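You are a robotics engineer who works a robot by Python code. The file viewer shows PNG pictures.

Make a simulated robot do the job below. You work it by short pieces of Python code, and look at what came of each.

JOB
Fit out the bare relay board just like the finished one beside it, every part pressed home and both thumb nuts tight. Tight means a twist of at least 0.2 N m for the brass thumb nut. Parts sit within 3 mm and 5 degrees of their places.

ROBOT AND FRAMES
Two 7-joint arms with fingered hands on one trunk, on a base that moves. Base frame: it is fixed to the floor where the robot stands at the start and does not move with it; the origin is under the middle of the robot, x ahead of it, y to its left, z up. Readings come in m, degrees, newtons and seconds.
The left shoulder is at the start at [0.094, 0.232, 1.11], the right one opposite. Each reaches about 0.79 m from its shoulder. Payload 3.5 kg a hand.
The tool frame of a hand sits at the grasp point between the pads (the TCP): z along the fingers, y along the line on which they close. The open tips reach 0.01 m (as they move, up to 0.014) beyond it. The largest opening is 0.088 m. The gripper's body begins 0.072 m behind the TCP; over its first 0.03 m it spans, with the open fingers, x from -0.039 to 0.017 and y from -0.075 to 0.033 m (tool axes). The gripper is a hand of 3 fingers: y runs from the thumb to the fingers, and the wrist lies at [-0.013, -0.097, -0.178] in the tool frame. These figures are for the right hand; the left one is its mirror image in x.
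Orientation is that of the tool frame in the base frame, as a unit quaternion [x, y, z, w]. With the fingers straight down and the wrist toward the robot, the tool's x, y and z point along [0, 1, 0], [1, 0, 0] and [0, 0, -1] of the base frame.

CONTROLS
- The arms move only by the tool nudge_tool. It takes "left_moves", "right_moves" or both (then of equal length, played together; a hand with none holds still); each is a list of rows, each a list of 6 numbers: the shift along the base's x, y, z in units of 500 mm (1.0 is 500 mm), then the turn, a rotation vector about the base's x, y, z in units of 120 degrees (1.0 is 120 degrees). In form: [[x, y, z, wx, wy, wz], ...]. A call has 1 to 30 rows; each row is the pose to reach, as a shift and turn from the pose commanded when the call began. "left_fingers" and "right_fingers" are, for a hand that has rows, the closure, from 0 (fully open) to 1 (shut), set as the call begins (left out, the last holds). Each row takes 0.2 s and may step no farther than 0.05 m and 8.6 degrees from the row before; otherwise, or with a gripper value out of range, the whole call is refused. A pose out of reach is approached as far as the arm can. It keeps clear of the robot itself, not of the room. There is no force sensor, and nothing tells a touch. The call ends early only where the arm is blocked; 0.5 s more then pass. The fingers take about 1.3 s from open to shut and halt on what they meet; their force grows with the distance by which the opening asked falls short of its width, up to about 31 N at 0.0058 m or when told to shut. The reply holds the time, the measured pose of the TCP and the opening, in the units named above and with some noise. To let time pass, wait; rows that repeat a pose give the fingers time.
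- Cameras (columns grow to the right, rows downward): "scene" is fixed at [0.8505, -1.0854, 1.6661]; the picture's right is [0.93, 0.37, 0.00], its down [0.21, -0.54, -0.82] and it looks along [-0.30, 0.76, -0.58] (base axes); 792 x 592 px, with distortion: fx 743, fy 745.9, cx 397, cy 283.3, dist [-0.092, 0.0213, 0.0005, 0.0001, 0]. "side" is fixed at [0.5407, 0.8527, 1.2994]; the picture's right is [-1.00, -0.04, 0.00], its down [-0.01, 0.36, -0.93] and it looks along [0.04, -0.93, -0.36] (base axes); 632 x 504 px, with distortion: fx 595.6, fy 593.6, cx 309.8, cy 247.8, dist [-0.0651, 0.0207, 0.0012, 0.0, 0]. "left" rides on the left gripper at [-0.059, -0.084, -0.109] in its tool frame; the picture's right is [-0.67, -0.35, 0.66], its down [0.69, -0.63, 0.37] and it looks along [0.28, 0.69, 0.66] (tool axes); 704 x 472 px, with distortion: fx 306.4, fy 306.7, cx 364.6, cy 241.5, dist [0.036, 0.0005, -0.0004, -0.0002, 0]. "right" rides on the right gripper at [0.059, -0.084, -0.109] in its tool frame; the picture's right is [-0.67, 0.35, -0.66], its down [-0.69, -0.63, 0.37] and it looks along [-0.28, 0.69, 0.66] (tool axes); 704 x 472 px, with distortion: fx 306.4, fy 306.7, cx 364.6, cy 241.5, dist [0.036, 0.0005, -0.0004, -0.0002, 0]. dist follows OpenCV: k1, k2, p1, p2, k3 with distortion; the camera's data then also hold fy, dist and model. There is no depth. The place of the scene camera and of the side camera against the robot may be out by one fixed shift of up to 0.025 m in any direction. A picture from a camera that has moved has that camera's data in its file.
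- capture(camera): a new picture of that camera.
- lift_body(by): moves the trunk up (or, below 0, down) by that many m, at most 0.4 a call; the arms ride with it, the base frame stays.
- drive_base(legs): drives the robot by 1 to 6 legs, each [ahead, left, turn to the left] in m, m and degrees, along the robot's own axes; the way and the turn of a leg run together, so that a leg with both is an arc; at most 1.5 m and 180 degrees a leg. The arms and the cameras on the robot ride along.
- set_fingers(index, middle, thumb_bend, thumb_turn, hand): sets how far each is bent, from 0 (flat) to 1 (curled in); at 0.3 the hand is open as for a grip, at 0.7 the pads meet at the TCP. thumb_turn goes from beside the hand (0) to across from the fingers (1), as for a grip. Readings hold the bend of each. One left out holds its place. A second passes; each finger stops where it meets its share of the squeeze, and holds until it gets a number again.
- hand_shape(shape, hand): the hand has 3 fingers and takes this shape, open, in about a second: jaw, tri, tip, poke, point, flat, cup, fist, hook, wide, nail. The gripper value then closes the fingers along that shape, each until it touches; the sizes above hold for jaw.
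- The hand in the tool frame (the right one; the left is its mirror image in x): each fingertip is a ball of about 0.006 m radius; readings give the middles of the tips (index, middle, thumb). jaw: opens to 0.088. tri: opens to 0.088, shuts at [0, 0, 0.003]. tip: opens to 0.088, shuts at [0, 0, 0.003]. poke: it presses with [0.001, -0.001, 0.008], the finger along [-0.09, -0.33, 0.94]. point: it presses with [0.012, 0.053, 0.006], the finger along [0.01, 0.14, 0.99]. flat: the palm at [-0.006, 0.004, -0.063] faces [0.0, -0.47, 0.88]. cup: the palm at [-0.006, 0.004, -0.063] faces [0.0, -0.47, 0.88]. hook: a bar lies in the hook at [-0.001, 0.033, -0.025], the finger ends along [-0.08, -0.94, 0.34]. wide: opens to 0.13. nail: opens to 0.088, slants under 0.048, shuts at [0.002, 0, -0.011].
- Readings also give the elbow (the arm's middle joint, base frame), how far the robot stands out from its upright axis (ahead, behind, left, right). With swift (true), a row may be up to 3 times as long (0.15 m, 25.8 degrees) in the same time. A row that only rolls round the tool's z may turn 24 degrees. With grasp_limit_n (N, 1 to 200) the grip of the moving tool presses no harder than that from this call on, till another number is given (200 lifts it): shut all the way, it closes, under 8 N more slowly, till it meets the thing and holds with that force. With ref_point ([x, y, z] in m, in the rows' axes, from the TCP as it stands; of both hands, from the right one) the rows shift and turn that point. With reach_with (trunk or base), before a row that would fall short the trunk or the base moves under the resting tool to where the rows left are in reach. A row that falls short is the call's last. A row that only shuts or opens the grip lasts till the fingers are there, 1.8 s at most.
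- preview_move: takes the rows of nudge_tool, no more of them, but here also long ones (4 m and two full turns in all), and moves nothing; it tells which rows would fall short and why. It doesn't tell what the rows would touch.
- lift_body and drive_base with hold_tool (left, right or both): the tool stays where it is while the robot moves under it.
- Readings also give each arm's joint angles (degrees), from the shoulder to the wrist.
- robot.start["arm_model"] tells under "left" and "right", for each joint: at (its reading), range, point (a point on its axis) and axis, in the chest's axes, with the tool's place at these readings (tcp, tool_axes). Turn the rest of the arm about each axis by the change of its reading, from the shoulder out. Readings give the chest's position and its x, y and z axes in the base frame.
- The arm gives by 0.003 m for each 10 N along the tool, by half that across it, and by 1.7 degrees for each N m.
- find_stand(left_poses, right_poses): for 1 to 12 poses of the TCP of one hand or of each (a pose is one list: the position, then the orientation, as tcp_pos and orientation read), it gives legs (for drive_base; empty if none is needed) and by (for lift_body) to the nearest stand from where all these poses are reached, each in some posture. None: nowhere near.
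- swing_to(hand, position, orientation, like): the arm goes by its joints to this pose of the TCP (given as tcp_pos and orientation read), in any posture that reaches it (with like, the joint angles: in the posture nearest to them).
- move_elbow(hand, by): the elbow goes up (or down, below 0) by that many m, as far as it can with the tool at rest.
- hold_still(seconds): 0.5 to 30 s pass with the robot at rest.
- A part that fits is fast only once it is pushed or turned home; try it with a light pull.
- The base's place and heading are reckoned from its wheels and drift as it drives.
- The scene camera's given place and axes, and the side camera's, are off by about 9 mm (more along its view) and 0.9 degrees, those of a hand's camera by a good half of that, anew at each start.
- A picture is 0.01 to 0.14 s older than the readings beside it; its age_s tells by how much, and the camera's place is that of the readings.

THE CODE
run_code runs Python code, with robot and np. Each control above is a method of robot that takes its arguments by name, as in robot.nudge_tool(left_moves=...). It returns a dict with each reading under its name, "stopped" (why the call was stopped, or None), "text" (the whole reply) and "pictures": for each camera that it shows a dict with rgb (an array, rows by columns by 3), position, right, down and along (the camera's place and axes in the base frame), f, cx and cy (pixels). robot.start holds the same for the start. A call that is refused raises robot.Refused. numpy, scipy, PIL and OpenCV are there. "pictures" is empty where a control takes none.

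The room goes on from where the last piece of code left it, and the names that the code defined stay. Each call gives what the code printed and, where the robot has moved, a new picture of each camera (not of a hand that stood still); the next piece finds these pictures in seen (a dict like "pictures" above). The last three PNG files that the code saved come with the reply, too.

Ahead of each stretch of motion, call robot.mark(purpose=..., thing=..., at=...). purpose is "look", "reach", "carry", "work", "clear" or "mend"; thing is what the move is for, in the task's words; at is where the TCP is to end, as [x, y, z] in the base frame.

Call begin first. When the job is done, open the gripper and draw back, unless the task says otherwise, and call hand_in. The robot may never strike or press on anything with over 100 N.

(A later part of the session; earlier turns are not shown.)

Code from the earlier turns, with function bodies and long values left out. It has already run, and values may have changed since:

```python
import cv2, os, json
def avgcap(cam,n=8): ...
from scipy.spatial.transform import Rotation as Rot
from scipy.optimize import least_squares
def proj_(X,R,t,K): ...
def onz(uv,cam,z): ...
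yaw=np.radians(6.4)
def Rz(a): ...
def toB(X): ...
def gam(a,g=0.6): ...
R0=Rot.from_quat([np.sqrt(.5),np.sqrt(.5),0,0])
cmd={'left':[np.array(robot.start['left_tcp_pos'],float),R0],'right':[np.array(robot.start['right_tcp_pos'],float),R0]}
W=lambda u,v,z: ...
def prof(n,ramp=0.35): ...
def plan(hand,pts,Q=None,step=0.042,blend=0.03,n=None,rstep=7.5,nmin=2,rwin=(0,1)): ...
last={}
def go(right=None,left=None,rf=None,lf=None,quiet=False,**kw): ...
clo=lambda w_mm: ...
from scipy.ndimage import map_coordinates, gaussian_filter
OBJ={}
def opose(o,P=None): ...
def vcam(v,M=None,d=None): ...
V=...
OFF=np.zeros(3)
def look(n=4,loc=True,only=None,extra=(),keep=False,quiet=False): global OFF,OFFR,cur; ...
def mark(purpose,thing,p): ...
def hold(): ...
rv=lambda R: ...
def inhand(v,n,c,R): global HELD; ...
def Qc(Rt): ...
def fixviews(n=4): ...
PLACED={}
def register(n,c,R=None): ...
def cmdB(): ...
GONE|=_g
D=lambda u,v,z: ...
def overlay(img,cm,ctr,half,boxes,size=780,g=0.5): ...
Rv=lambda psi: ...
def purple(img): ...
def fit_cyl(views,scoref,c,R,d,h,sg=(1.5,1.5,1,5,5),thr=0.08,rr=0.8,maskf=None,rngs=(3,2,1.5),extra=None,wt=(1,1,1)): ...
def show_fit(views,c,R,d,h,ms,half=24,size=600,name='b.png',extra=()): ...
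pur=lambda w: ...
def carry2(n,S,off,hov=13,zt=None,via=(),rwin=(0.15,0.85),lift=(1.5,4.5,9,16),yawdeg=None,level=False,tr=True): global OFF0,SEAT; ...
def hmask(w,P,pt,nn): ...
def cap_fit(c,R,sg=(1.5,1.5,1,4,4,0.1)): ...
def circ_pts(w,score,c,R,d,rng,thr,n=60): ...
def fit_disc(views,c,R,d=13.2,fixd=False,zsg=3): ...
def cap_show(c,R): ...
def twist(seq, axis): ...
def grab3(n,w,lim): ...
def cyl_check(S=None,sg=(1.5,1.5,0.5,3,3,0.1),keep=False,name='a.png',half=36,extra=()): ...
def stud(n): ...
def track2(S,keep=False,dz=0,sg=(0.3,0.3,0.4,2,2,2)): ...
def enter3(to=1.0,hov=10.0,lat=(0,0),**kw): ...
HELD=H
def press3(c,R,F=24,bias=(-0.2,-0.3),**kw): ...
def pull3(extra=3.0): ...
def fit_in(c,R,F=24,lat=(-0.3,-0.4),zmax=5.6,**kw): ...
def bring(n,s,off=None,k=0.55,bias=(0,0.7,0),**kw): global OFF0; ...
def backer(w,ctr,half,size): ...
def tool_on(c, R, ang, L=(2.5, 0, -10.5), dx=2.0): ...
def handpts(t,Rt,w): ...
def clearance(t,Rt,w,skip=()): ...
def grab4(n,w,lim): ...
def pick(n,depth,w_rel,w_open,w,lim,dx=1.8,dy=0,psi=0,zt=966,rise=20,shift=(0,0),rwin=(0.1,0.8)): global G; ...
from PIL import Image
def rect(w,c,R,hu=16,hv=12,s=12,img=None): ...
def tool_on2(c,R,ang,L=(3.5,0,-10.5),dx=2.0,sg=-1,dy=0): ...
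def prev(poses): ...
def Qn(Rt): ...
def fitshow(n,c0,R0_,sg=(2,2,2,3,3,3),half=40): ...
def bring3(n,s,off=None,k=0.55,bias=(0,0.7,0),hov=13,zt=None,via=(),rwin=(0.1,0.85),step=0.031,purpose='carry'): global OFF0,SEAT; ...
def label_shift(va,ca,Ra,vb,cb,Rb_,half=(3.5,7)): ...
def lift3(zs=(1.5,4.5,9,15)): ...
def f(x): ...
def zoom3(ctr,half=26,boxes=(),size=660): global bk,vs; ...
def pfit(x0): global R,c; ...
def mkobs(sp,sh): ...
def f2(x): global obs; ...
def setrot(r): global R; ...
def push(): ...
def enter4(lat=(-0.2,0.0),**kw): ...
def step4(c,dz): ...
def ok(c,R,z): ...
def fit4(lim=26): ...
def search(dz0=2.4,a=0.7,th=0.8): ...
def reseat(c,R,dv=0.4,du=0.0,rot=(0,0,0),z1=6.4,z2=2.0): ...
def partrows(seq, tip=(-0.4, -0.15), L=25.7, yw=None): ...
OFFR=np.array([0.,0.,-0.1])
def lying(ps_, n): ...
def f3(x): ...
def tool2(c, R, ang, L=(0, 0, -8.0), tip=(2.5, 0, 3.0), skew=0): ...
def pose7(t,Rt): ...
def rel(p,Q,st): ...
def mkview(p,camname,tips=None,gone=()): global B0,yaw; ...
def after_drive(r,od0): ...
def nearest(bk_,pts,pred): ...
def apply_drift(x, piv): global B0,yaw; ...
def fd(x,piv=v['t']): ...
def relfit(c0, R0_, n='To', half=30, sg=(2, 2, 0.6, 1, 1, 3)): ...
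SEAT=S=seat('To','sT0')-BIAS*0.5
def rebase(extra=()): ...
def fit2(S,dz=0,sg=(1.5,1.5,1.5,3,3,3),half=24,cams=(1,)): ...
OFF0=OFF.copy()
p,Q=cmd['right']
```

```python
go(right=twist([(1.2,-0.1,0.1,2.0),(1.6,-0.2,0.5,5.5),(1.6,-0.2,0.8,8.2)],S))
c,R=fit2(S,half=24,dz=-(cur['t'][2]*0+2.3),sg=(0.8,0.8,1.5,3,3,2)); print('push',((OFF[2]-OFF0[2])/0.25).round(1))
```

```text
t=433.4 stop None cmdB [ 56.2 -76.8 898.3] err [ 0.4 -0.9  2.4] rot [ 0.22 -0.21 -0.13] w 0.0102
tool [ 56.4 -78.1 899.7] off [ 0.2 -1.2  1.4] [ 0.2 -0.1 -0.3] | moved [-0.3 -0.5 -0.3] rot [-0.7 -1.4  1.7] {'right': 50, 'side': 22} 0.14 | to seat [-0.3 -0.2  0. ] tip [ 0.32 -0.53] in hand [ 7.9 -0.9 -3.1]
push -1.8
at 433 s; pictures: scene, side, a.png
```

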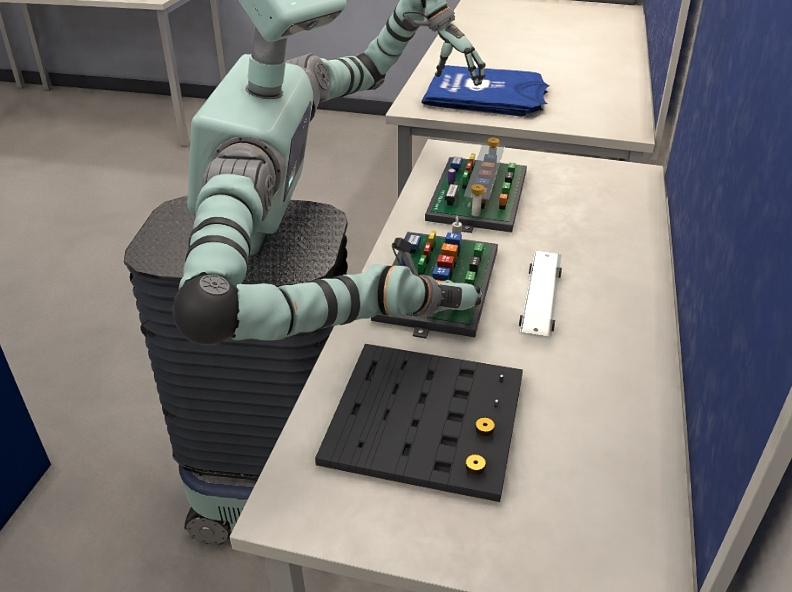

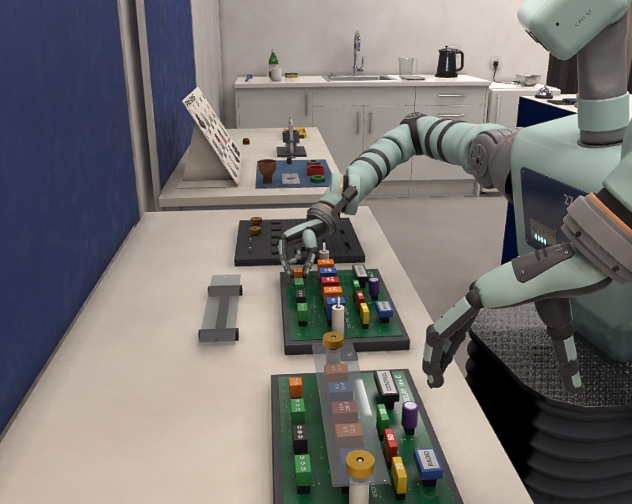

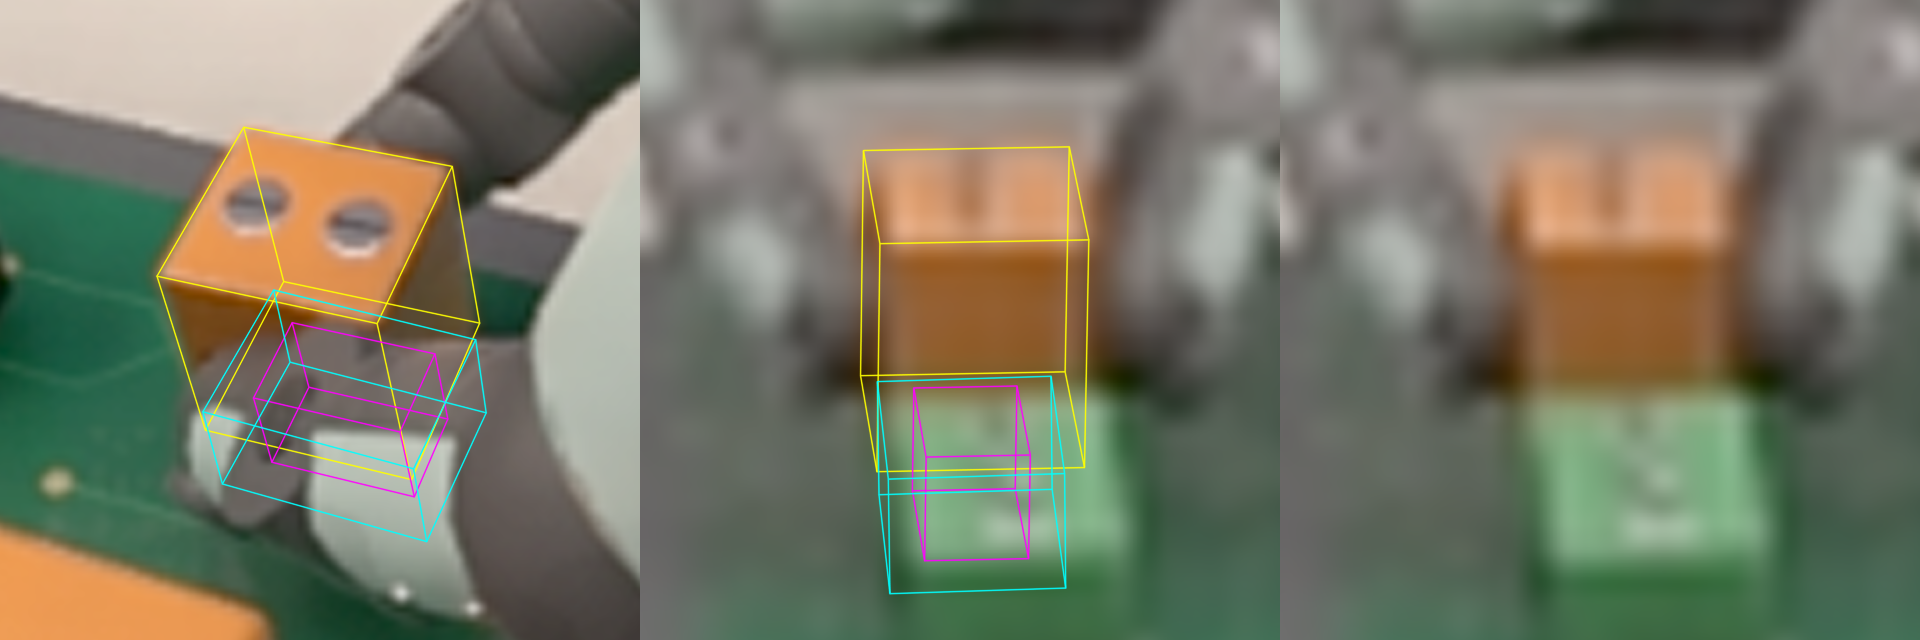

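```python
register('To',c); V.append(cur)
def orth(w,z,u0,u1,v0,v1,s=4,g=0.9):
    uu,vv=np.meshgrid(np.arange(u1,u0,-1/s),np.arange(v1,v0,-1/s),indexing='ij'); P=np.c_[uu.ravel(),vv.ravel(),np.full(uu.size,z)]
    cm=vcam(w); uv=proj_(P,*cm); uv[(P-cm[1])@cm[0][2]<20]=-9; uv=uv.reshape(uu.shape+(2,)).astype(np.float32)
    return cv2.remap(gam(w['rgb'],g),uv[...,0],uv[...,1],cv2.INTER_CUBIC)
def vis(w,P):
    cm=vcam(w); P=np.array(P,float)
    if (P-cm[1])@cm[0][2]<30: return False
    x,y=proj_(P,*cm)[0]; H_,W_=w['rgb'].shape[:2]
    return 12<x<W_-12 and 12<y<H_-12 and (w['mask'] is None or not w['mask'][int(y)-6:int(y)+7,int(x)-6:int(x)+7].any())
print(V[5]['mask'].mean())
for nm,P in(('left end',(183,109,882)),('right end',(183,-116,882))):
    print(nm,[(i,int(np.linalg.norm(vcam(w)[1]-P))) for i,w in enumerate(V) if w['cam']=='right' and vis(w,P)])
fv=fixviews(16)
Image.fromarray(np.vstack([orth(w,882,140,230,-145,140,s=6) for w in fv])).save('a.png')
```

```text
0.21589103428351308
left end [(10, 376), (11, 377), (13, 349), (14, 424), (15, 453), (16, 418), (17, 415), (19, 383), (22, 356), (23, 627), (24, 624), (25, 627), (26, 624), (27, 339), (28, 690), (29, 690), (30, 686), (34, 382), (37, 349), (42, 315), (44, 316), (50, 318), (52, 266), (54, 266), (56, 277), (57, 355)]
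right end [(3, 705), (5, 390), (18, 392), (30, 500), (32, 225), (33, 210), (34, 350), (35, 248), (38, 249), (39, 240), (46, 251), (51, 282)]
at 433 s; pictures: a.png
```

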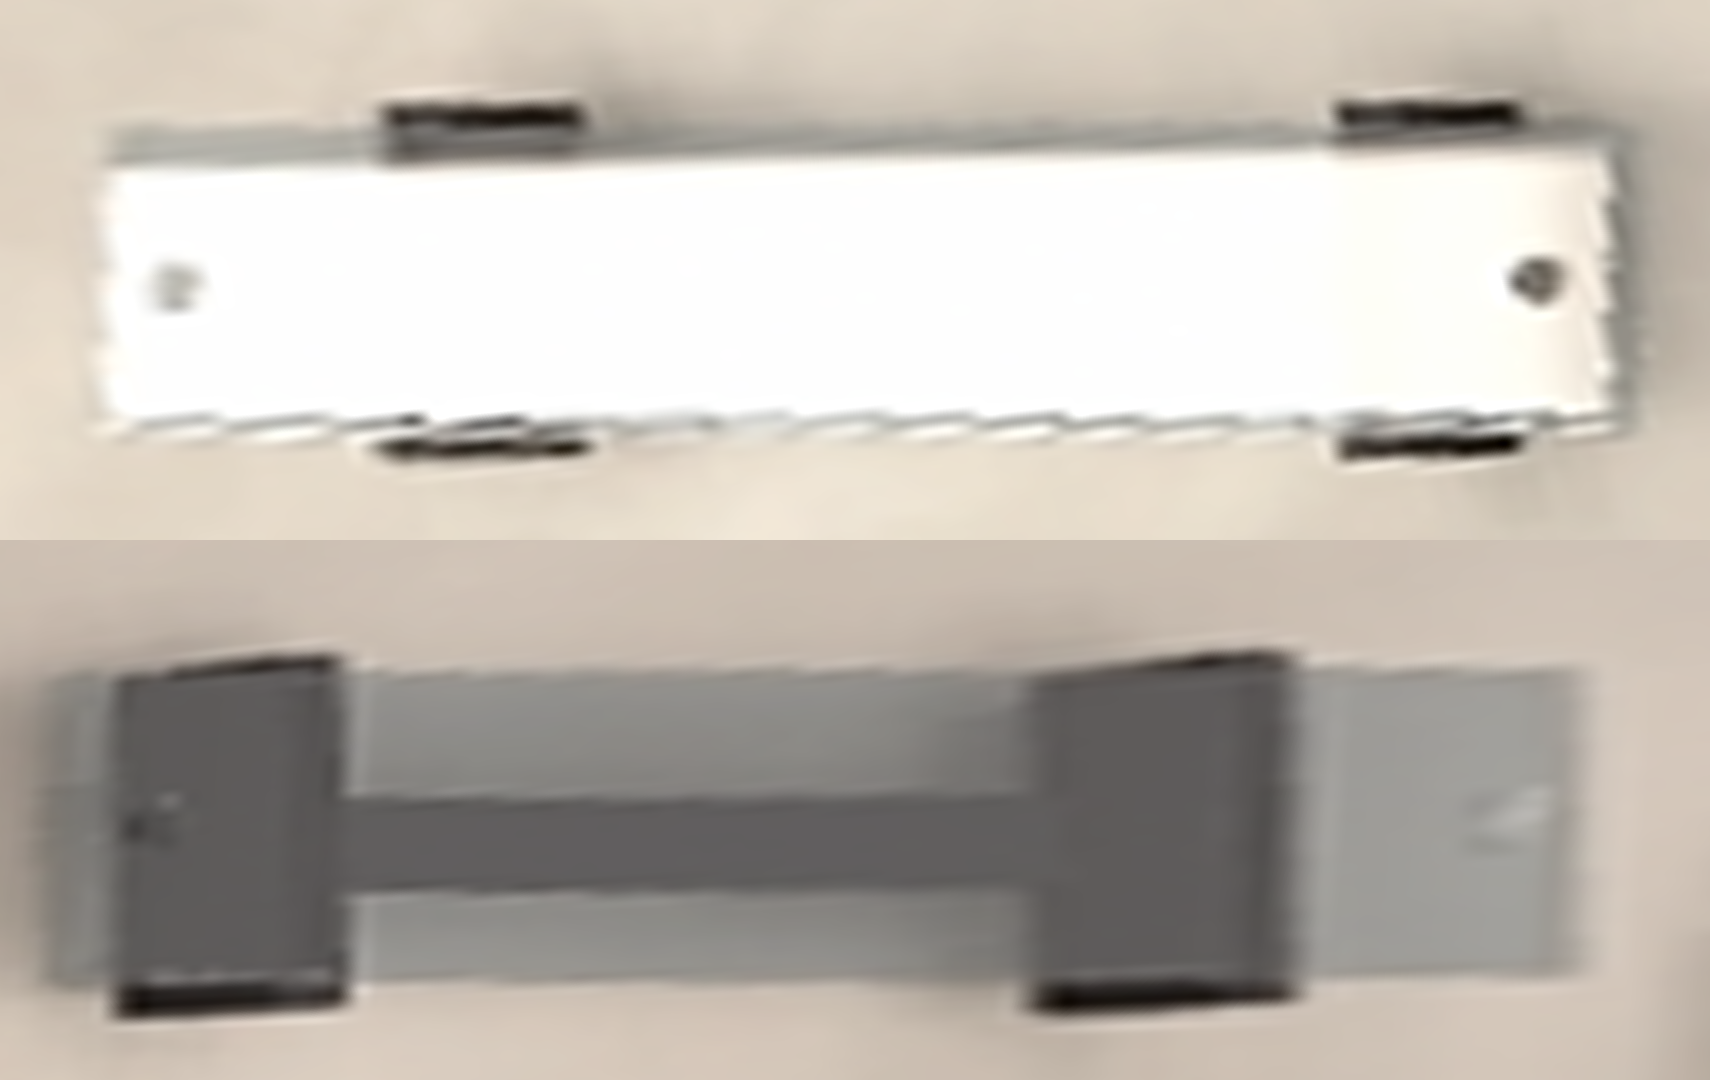

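```python
def grid(im,u1,v1,s,step=10):
    im=im.copy()
    for u_ in range(int(u1)//step*step,-400,-step):
        y=int((u1-u_)*s)
        if y>=im.shape[0]: break
        cv2.line(im,(0,y),(8,y),(255,0,0),1); cv2.putText(im,str(u_),(10,y+4),0,0.4,(255,0,0),1)
    for v_ in range(int(v1)//step*step,-900,-step):
        x=int((v1-v_)*s)
        if x>=im.shape[1]: break
        cv2.line(im,(x,0),(x,8),(255,0,0),1); cv2.putText(im,str(v_),(x-12,20),0,0.4,(255,0,0),1)
    return im
def stretch(im):
    lo,hi=np.percentile(im,[3,99]); return np.clip((im.astype(float)-lo)/(hi-lo)*255,0,255).astype(np.uint8)
Image.fromarray(np.vstack([np.hstack([grid(stretch(orth(V[i],882,148,218,70,130,s=8)),218,130,8) for i in(52,54,56,len(V)-1)]),np.hstack([grid(stretch(orth(V[i],882,148,218,-140,-80,s=8)),218,-80,8) for i in(33,32,39,51)])])).save('a.png')
```

```text
at 433 s; pictures: a.png
```

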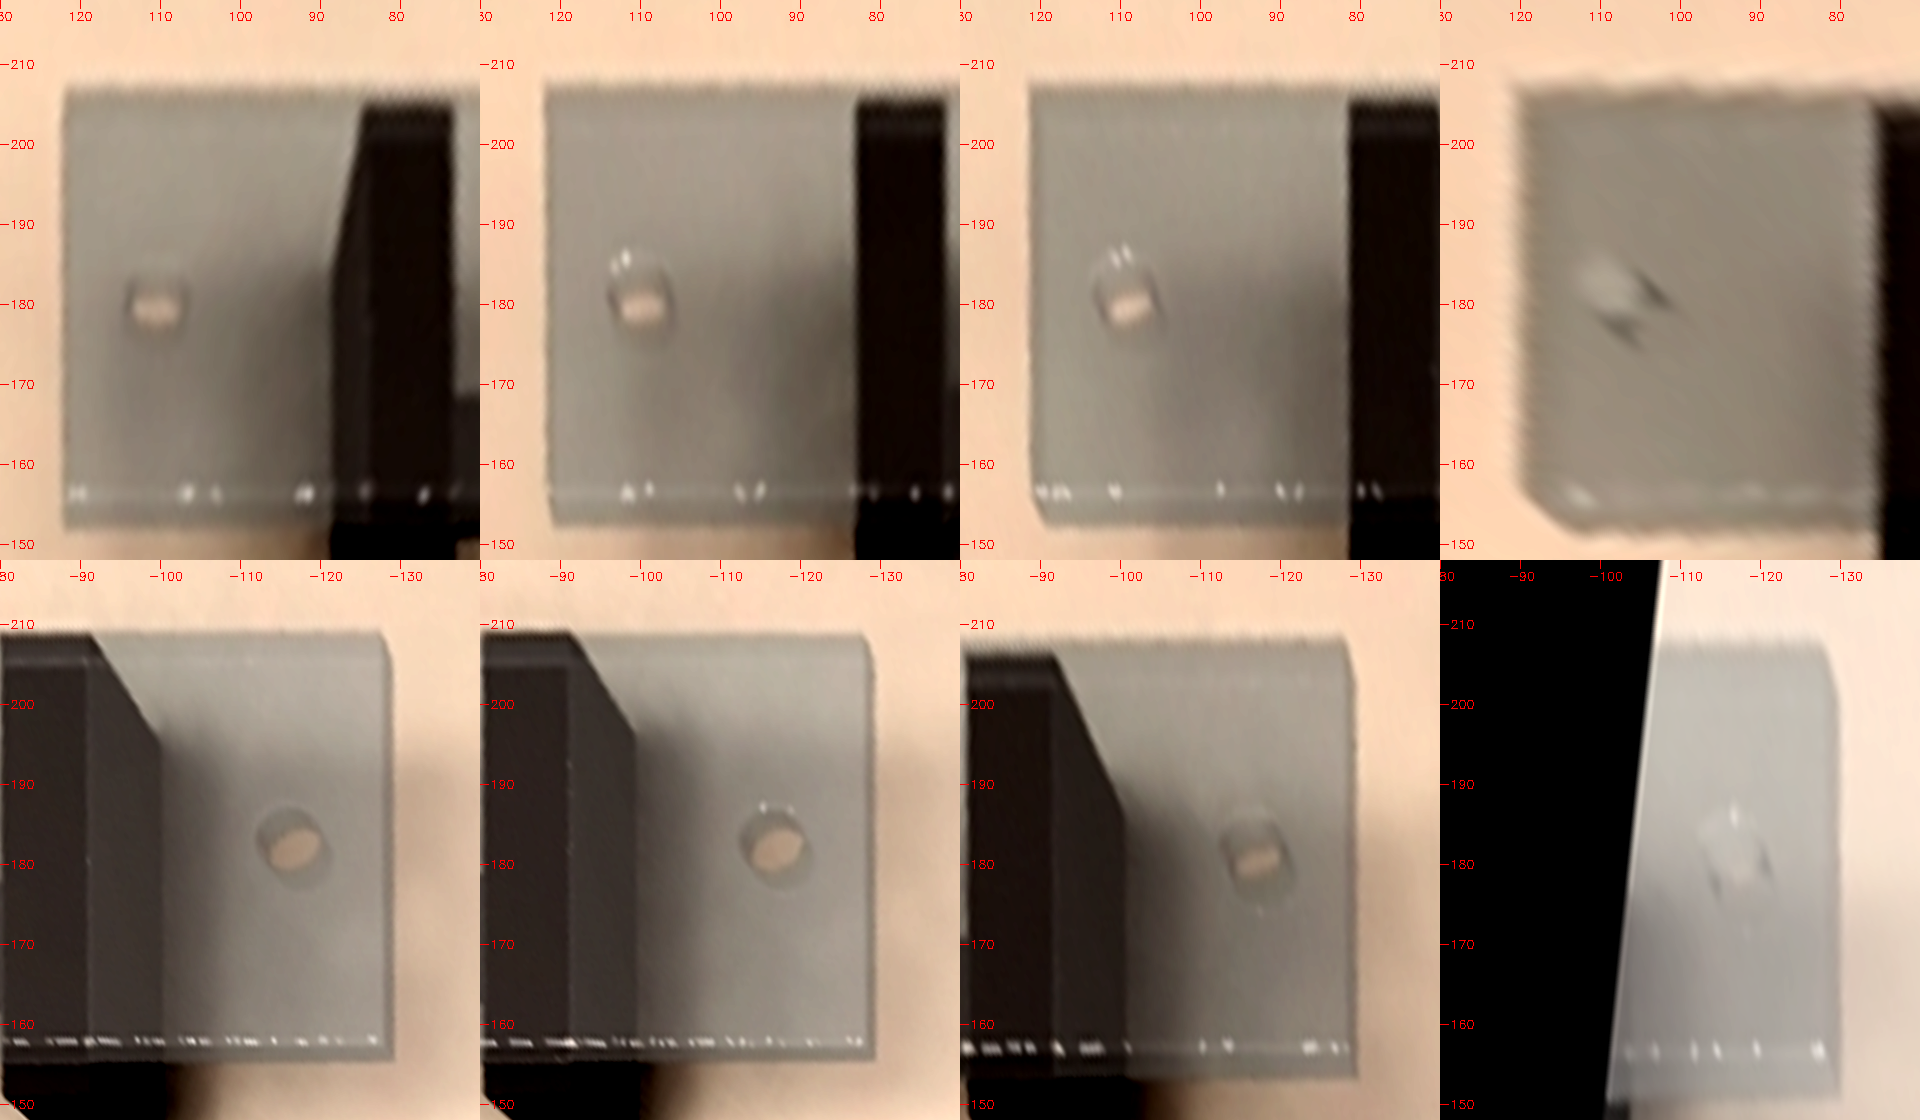

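```python
EO=[(52,1,206.6,156.3,152.2,121.9,None),(54,1,206.8,156.4,152.3,121.8,None),(56,1,207.0,156.6,152.3,121.2,None),(len(V)-1,1,206.0,156.0,151.2,119.8,None),
(33,-1,208.9,157.8,155.5,-127.8,-129.2),(32,-1,208.8,157.6,155.4,-127.8,-129.3),(39,-1,208.2,157.0,153.3,-128.0,-129.6),(51,-1,207.7,156.5,150.6,-128.0,-130)]
def fc(x):
    c_=np.array(x[:3]); R_=Rz(np.radians(x[3])); w_,L_,t_=x[4:7]; out=[]
    for i,s_,far,nt,nb,e1,e2 in EO:
        cp=vcam(V[i])[1]; o=lambda L:(lambda P:cp+(P-cp)*(882-cp[2])/(P[2]-cp[2]))(c_+R_@np.array(L))
        y=s_*(L_/2-15); out+=[o([w_/2,y,0])[0]-far,o([-w_/2+0.3,y,-0.1])[0]-nt,o([-w_/2,y,-t_])[0]-nb,o([10,s_*L_/2,0])[1]-e1]
        if e2: out.append(o([0,s_*L_/2,-t_])[1]-e2)
    return np.array(out)
r=least_squares(fc,[182,-3,881.5,0.2,51,250,3]); print(r.x.round(2),np.abs(r.fun).max().round(2),r.fun.std().round(2)); COVX=r.x.copy()
print(stud('studm'),stud('studp'),[opose(OBJ[k]) for k in('SP1@','SP2@')][0][2],PLACED.get('SP1'),PLACED.get('SP2'))
# the sample, seen by the parked left hand's camera
wl=mkview(avgcap('left',6),'left',None,GONE) if False else None
pl=avgcap('left',6); Image.fromarray(cv2.resize(gam(pl['rgb'][0:300,380:680],0.8),None,fx=3.6,fy=3.6,interpolation=cv2.INTER_CUBIC)).save('a.png')
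```

```text
[183.62  -2.81 880.81   0.24  51.3  249.44   3.43] 0.72 0.24
[   5.9934 -116.5387  941.9417] [  5.3012 109.4664 941.9417] [17.8528 17.8528 43.7728] [   5.0701 -116.5573  925.343 ] [  4.9058 109.4655 925.3541]
at 433 s; pictures: a.png
```

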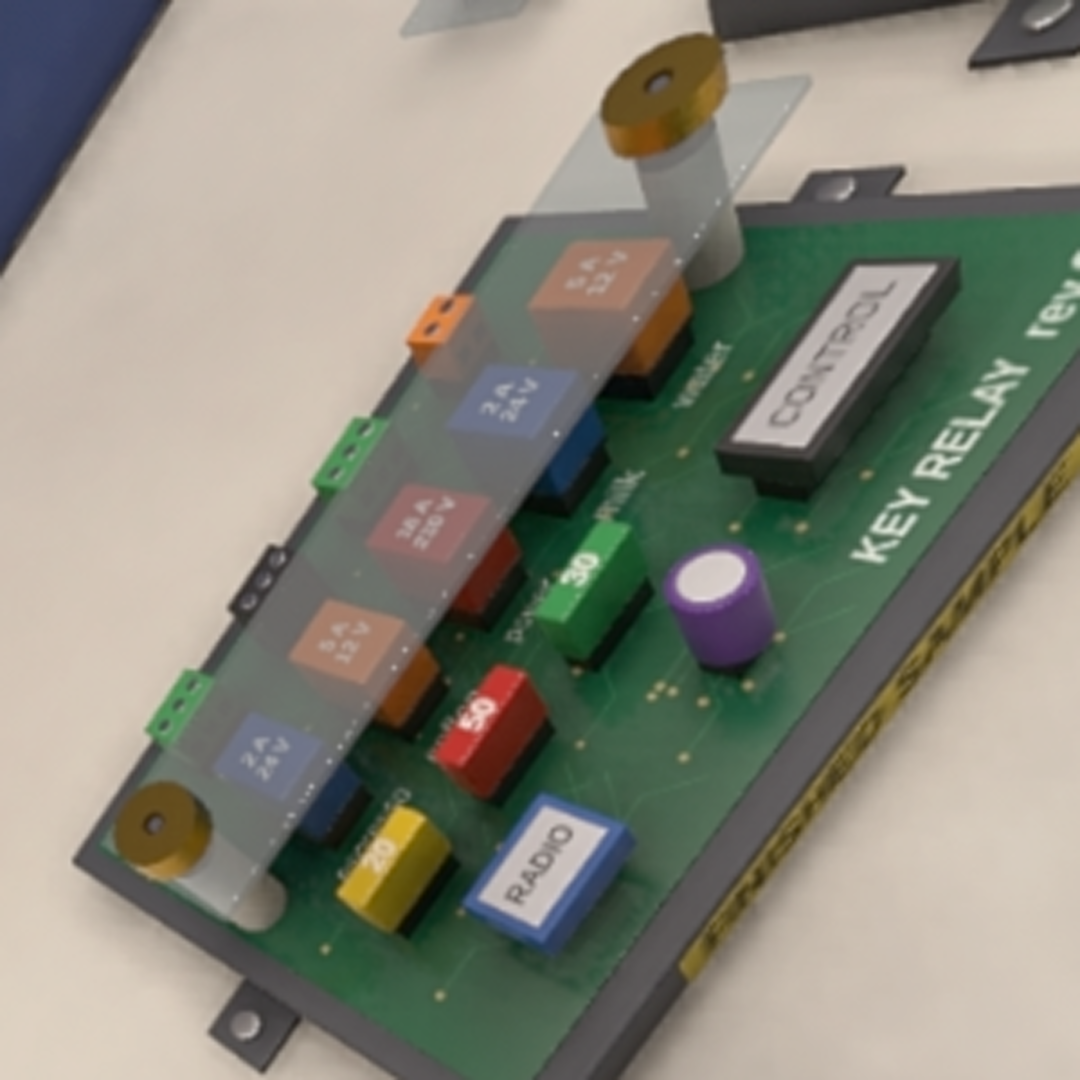

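```python
import re
STN=np.array([0.1055,0.0146,14.95])
def relst(p,Q,st):   # pose as it would be for the robot at stand st, expressed for the present stand
    p1,Q1=rel(p,Q,st); Rs=Rot.from_rotvec([0,0,np.radians(STN[2])]); return Rs.apply(p1)+[STN[0],STN[1],0],Rs*Q1
def short(ps):
    tx=prev(ps)
    if tx.startswith('every'): return []
    m=re.search(r'short: rows? ([^(]*)\((.*?);',tx); return [m.group(1).strip(),m.group(2)[:60]] if m else tx[:100]
def turnrange(st,P,psi0=30):
    out=[]
    for sg_ in(1,-1):
        ps=[(cmd['right'][0]+[0,0,0.08],cmd['right'][1]),relst(W(*P),Qn(Rv(psi0)),st)]+[relst(W(*P),Qn(Rv(psi0+sg_*a_)),st) for a_ in range(15,181,15)]
        s_=short(ps)
        if not s_: out.append((psi0+sg_*180,''))
        else:
            k=int(re.findall(r'\d+',s_[0])[0]); out.append((psi0+sg_*15*(k-3),s_[1]))
    return out
for st in(STN,(0.05,0.005,7),(0,0,0)):
    print(st)
    for nm in('studm','studp'): print('  ',nm,turnrange(st,stud(nm)))
    for nm,P,psi in(('cover',(183.6,-1,882),0),('cover on',(5.5,-2,930),0),('N1',(135,-357,889),0),('N2',(134,-428,889),0),('N2',(134,-428,889),60)):
        print('  ',nm,psi,short([(cmd['right'][0]+[0,0,0.08],cmd['right'][1]),relst(W(*P),Qn(Rv(psi)),st)]),end='')
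    print()
```

```text
[ 0.1055  0.0146 14.95  ]
   studm [(135, 'row 10: joint 5 at its end (1 is at the shoulder)'), (-45, 'row 8: joint 2, 7 at its end (1 is at the shoulder)')]
   studp [(165, 'row 12: joint 5 at its end (1 is at the shoulder)'), (-75, 'row 10: joint 5, 7 at its end (1 is at the shoulder)')]
   cover 0 []   cover on 0 []   N1 0 []   N2 0 []   N2 60 []
(0.05, 0.005, 7)
   studm [(120, 'row 9: joint 5 at its end (1 is at the shoulder)'), (-90, 'row 11: joint 3, 7 at its end (1 is at the shoulder)')]
   studp [(150, 'row 11: joint 5 at its end (1 is at the shoulder)'), (-60, "row 9: the arm would meet the robot's body")]
   cover 0 []   cover on 0 []   N1 0 []   N2 0 []   N2 60 ['2', 'row 2: the arm is stretched']
(0, 0, 0)
   studm [(120, 'row 9: joint 5 at its end (1 is at the shoulder)'), (-105, 'row 12: joint 5, 7 at its end (1 is at the shoulder)')]
   studp [(135, 'row 10: the arm is stretched'), (-60, "row 9: the arm would meet the robot's body")]
   cover 0 []   cover on 0 []   N1 0 []   N2 0 []   N2 60 ['2', 'row 2: the arm is stretched']
at 433 s; pictures: scene, side
```

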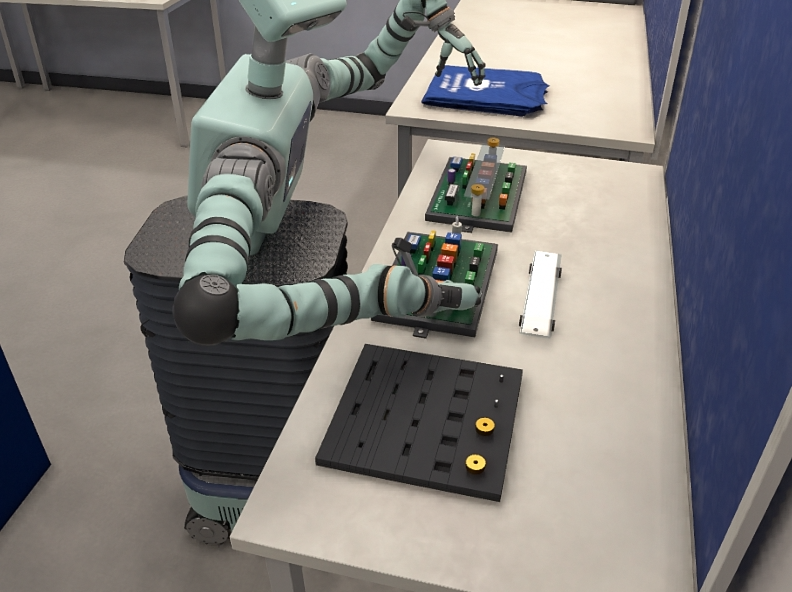

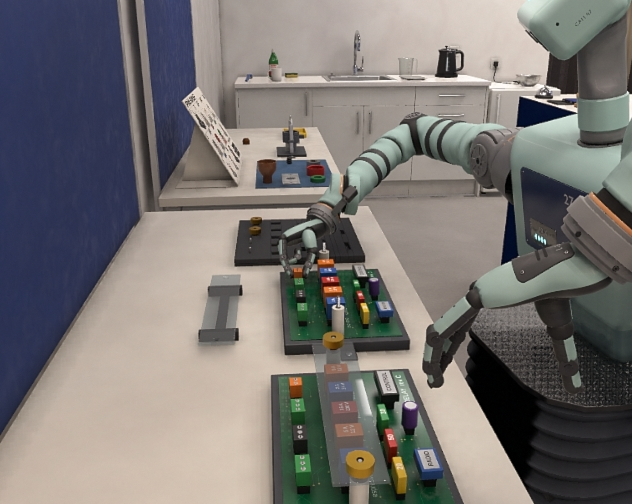

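```python
cC=np.array([183.6,-2.8,880.8]); RC=Rz(np.radians(0.24)); szC=np.array([51,250,3.1])
Rg=Rv(0.24); G=cC+Rg@np.array([1.0,0.6,0.0]); print(G)
p=cmdB(); Q0=cmd['right'][1]
pre=[(W(*(p+[du,0,z])),Q0) for du,z in((0.5,-1),(1.5,5),(3,18))]
mark('clear','orange terminal block',cur['t']+[3,0,18]); go(right=pre,rf=clo(20),quiet=True)
offC=np.array([0.3,0.0,2.3])
ps=plan('right',[W(p[0]+12,p[1],950),W(G[0]-20,G[1]-10,945),W(*(G-offC+[0,0,26]))],Qn(Rg),blend=0.035,rwin=(0.1,0.9)); print(len(ps),[clearance(toB(a_)[0]*1000+OFF,Rz(yaw).T@b_.as_matrix(),20,skip=('To@',))[0] for a_,b_ in ps[:5]])
mark('reach','clear cover',G); go(right=ps)
r=robot.hand_shape(shape='jaw',hand='right'); last.clear(); last.update(r); print(r['stopped'],np.round(np.array(r['right_fingertips'])*1000,1).tolist())
v=look(6)
def covshow(c,R,ws,half=45,size=620):
    ims=[]
    for w,s_ in ws:
        im=overlay(w['rgb'],vcam(w),c+R@[0,s_,0],half,[(c,R,szC,(255,255,0))]+[(c+R@[0,k*113,0],R,[8,8,0.05],(255,0,255)) for k in(-1,1)],size=size,g=0.8)[1]; ims.append(im)
    Image.fromarray(np.hstack(ims)).save('a.png')
fv=fixviews(); covshow(cC,RC,[(v,100),(v,20),(fv[0],-100)])
```

```text
[184.1958  -1.7975 880.8   ]
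12 [(11.0, 'studm'), (18.2, 'studm'), (35.5, 'studm'), (41.1, 'Tg2@'), (43.5, 'Tg2@')]
t=437.2 stop None cmdB [183.9  -1.8 904.5] err [1.  0.8 2.3] rot [0.25 0.07 0.07] w 0.0196
None [[3.2, 46.4, 2.9], [-8.9, 44.0, 3.4], [-0.1, -50.6, 0.4]]
look (1, 0.0) tool [185.1  -2.4 907. ] vis-nom [0. 0. 0.] off [ 1.2 -0.6  2.5] [0.14 0.02 0.01] tcp-reading [-0.4  1.5 -0.1]
at 438 s; pictures: scene, right, side, a.png
```

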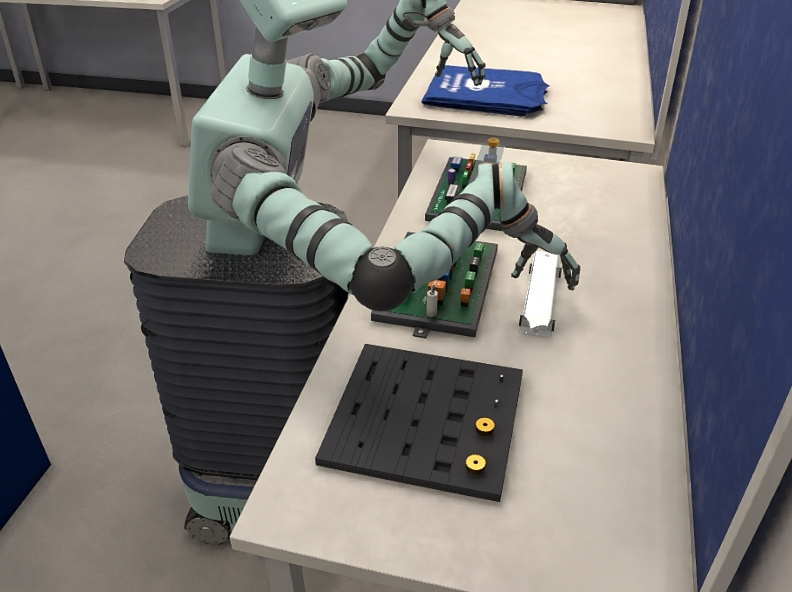

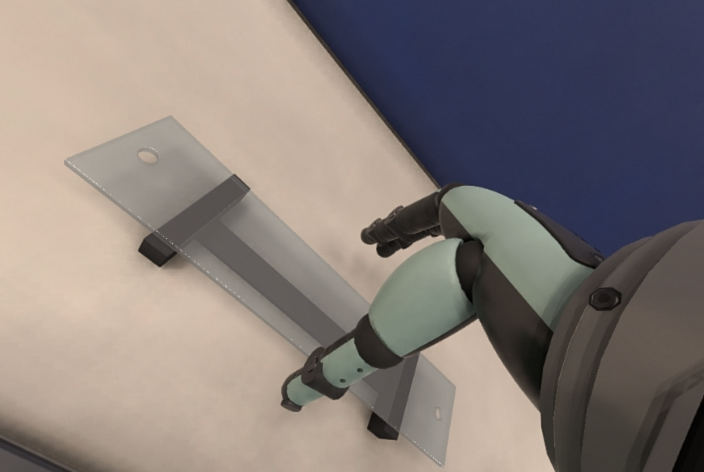

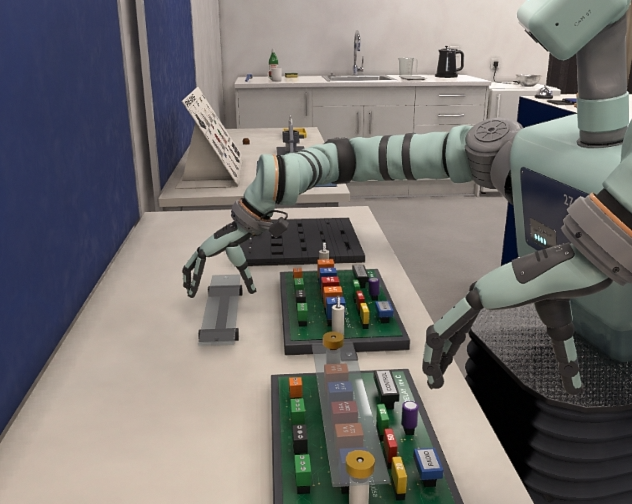

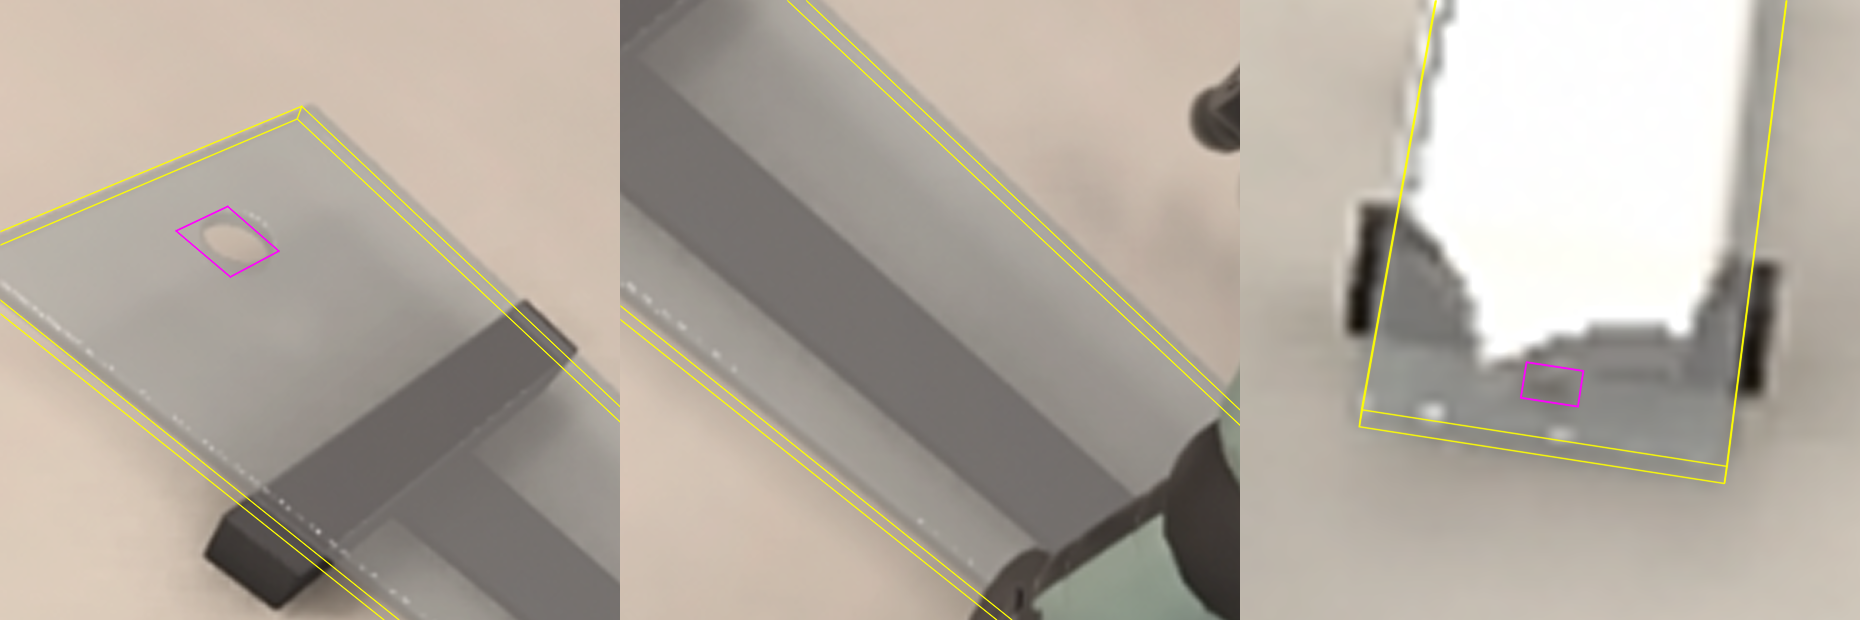

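```python
from scipy.ndimage import map_coordinates
def cov_meas(w,c,R,rng):
    cm=vcam(w); cp=(cm[1]-c)@R; hx,hy,t=szC[0]/2,szC[1]/2,szC[2]; img=gaussian_filter(w['rgb'].astype(np.float32),(0.6,0.6,0)); Ls=[];Ts=[];Os=[]
    for s_ in(-1,1):
        z=-t if s_*cp[0]>hx else 0
        for y in np.arange(-hy+3,hy-2,3): Ls.append([s_*hx,y,z]);Ts.append([0,1,0]);Os.append([s_,0,0])
        z=-t if s_*cp[1]>hy else 0
        for x in np.arange(-hx+3,hx-2,2): Ls.append([x,s_*hy,z]);Ts.append([1,0,0]);Os.append([0,s_,0])
    Ls,Ts,Os=map(np.array,(Ls,Ts,Os)); P=c+Ls@R.T; uv=proj_(P,*cm); tg=proj_(P+Ts@R.T,*cm)-uv; n=np.c_[-tg[:,1],tg[:,0]]; n/=np.linalg.norm(n,axis=1)[:,None]
    n*=np.sign(((proj_(P+Os@R.T,*cm)-uv)*n).sum(1))[:,None]; H_,W_=img.shape[:2]
    k=(uv[:,0]>8)&(uv[:,0]<W_-8)&(uv[:,1]>8)&(uv[:,1]<H_-8)&((P-cm[1])@cm[0][2]>20)
    if w['cam']=='right': k&=~cv2.dilate(w['mask'].astype(np.uint8),np.ones((7,7),np.uint8)).astype(bool)[np.clip(uv[:,1],0,H_-1).astype(int),np.clip(uv[:,0],0,W_-1).astype(int)]
    Ls,uv,n=Ls[k],uv[k],n[k]; ss=np.arange(-rng-1,rng+1.01,0.25); Q=uv[:,None]+ss[None,:,None]*n[:,None]
    pr=np.stack([map_coordinates(img[...,ch],[Q[...,1],Q[...,0]],order=1) for ch in range(3)],-1); gr=np.linalg.norm(pr[:,4:]-pr[:,:-4],axis=2); sm=ss[2:-2]
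    i=gr.argmax(1); gm=gr.max(1); k=(i>0)&(i<len(sm)-1)&(gm>4)&(gm<90)
    return Ls[k],(uv+sm[i][:,None]*n)[k],n[k],cm
def cov_fit(ws,c0,R0_,sg=(2,2,2,1,1,1),rngs=(5,3,2,1.5),wts=None):
    x=np.zeros(6); sg=np.array(sg,float); ps=lambda x:(c0+x[:3],Rot.from_rotvec(np.radians(x[3:])).as_matrix()@R0_)
    for rng in rngs:
        ms=[cov_meas(w,*ps(x),rng if w['cam']=='right' else max(1.2,rng/2.5)) for w in ws]
        def f(x):
            c,R=ps(x); return np.concatenate([((proj_(c+L@R.T,*cm)-pt)*n).sum(1) for L,pt,n,cm in ms if len(L)]+[x/sg*0.8])
        x=least_squares(f,x,loss='cauchy',f_scale=max(0.4,rng/4),x_scale=sg).x
    return (*ps(x),[len(m[0]) for m in ms],round(float(np.median(np.abs(f(x)[:-6]))),2))
c,R,cnt,e=cov_fit([v],cC,RC,sg=(2,2,1.2,0.25,0.25,0.5)); print((c-cC).round(2),rv(R).round(2),cnt,e)
covshow(c,R,[(v,100),(v,20),(v,-105)],half=40)
```

```text
[ 0.77 -0.18  0.13] [ 0.08 -1.81  0.1 ] [167] 0.16
at 438 s; pictures: a.png
```

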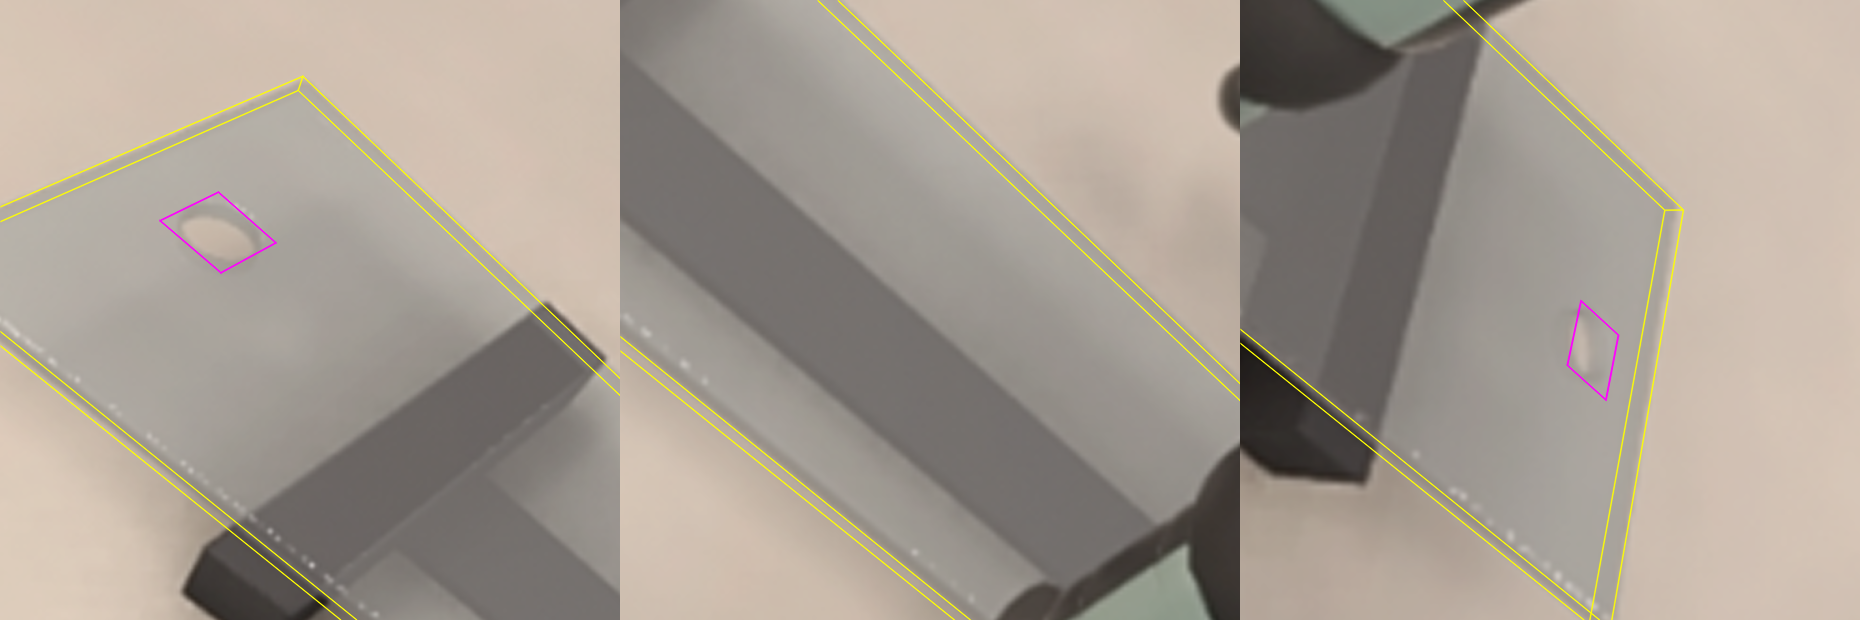

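```python
def glints(w,c,R,du=(-3,6)):
    g=w['rgb'].astype(np.float32).mean(2); d=gaussian_filter(g,0.6)-gaussian_filter(g,2.0); pk=(d==cv2.dilate(d,np.ones((3,3))))&(d>7)
    ys,xs=np.nonzero(pk); out=[]
    for x,y in zip(xs,ys):
        if not(2<x<g.shape[1]-3 and 2<y<g.shape[0]-3) or w['mask'][y,x]: continue
        p_=np.clip(d[y-1:y+2,x-1:x+2],0,None); out.append([x+(p_.sum(0)@[-1,0,1])/p_.sum(),y+(p_.sum(1)@[-1,0,1])/p_.sum()])
    uv=np.array(out); L=(onz(uv,vcam(w),c[2])-c)@R; k=(L[:,0]>-szC[0]/2+du[0])&(L[:,0]<-szC[0]/2+du[1])&(np.abs(L[:,1])<122)
    return uv[k],L[k]
gl,Lg=glints(v,cC,RC,du=(0,5)); print(len(gl),np.percentile(Lg[:,0],[10,50,90]))
Lm,pt,nn,cm=cov_meas(v,c,R,1.5); Ln=Lm/(szC*[0.5,0.5,1])
holes=[(113,backer(v,c+R@[0,100,0],40,620)((218,238))),(-113,backer(v,c+R@[0,-105,0],40,620)((1584-1240,346)))]
def fz(x):
    c_=cC+x[:3]; R_=Rot.from_rotvec(np.radians(x[3:6])).as_matrix()@RC; s_=np.array([x[6]/2,x[7]/2,x[8]])
    r1=((proj_(c_+(Ln*s_)@R_.T,*cm)-pt)*nn).sum(1); L=(onz(gl,cm,c_[2]-0.1)-c_)@R_; r2=(L[:,0]+x[6]/2-0.25)*1.2
    r3=np.concatenate([proj_(c_+R_@[0,y,-x[8]/2],*cm)[0]-uv for y,uv in holes])*3
    return np.r_[r1,r2,r3,x[3]/0.1,x[4]/0.1]
r=least_squares(fz,[0,0,0,0,0,0,51,250,3.1],loss='cauchy',f_scale=0.5); print(r.x.round(2),np.median(np.abs(r.fun)).round(2),r.fun[-6:].round(1))
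```

```text
63 [-24.5646 -24.0373 -23.9099]
[  1.18   0.04   0.18   0.02  -0.    -0.17  51.45 249.46   4.18] 0.08 [-0.2  0.  -2.  -0.3  0.2 -0. ]
at 438 s; pictures: none, as the robot has not moved
```

```python
szC=np.array([51.4,249.5,4.1]); cN=cC+r.x[:3]; RN=Rz(np.radians(0.07)); Rg=Rv(0.07); G=cN+Rg@np.array([1.0,0.6,0.3])
mark('reach','clear cover',G); g=G-OFF; p=cmdB(); Q=Qc(Rg)
go(right=[(W(*np.r_[p[:2]+(g-p)[:2]*min(1,0.4+f_*1.2),p[2]+(g-p)[2]*f_]),Q) for f_ in prof(4,0.3)],rf=clo(63)); print(np.round(np.array(last['right_fingertips'])*1000,1).tolist())
def covlook(c0,R0_,sg=(1.5,1.5,1.5,0.3,0.3,0.4),loc=False,fixed=(),**kw):
    v=look(6,loc=loc,quiet=True,**kw); fv=fixviews(6); ws=[v]+[fv[i] for i in fixed]; c,R,cnt,e=cov_fit(ws,c0,R0_,sg=sg); inhand(v,'COV',c,R)
    print('tool',v['t'].round(1),'off',OFF.round(1),OFFR.round(2),'| cover',c.round(1),rv(R).round(2),cnt,e,'in hand',HELD['c'].round(1),np.degrees(Rot.from_matrix(HELD['R']@R0.as_matrix()).as_rotvec()).round(2))
    covshow(c,R,[(v,100),(v,0),(fv[0],-100)],half=40); return c,R
c,R=covlook(cN,RN)
assert abs(HELD['c'][2]+0.3)<1.0 and abs(HELD['c'][1]+0.6)<1.5
go(right=hold(),rf=clo(45),grasp_limit_n=8); print(np.round(np.array(last['right_fingertips'])*1000,1).tolist())
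c,R=covlook(c,R,sg=(1.5,1.5,1.5,0.5,2,0.7))
```

```text
t=439.5 stop None cmdB [184.2  -1.1 878.2] err [0.4 0.8 1.3] rot [-0.19  0.04 -0.16] w 0.0636
[[5.3, 38.0, 4.5], [-9.4, 37.8, 3.0], [0.3, -38.3, 2.1]]
tool [185.7  -0.5 881. ] off [1.6 0.7 2.8] [-0.17 -0.08 -0.16] | cover [184.9  -1.7 880.9] [ 0.13 -0.04  0.21] [162] 0.04 in hand [-1.2 -0.8  0.1] [ 0.05  0.43 -0.31]
t=440.8 stop None cmdB [184.2  -1.1 878.2] err [0.4 0.9 1.3] rot [-0.19  0.04 -0.16] w 0.0476
[[5.2, 29.5, 3.1], [-9.2, 30.6, 2.9], [-0.8, -30.3, 1.5]]
tool [185.9  -0.4 881.1] off [1.7 0.7 2.9] [-0.15 -0.08 -0.16] | cover [185.7  -1.8 881. ] [ 0.13 -0.33  0.7 ] [162] 0.02 in hand [-1.3 -0.1  0. ] [-0.23  0.42 -0.8 ]
at 441 s; pictures: scene, right, side, a.png
```

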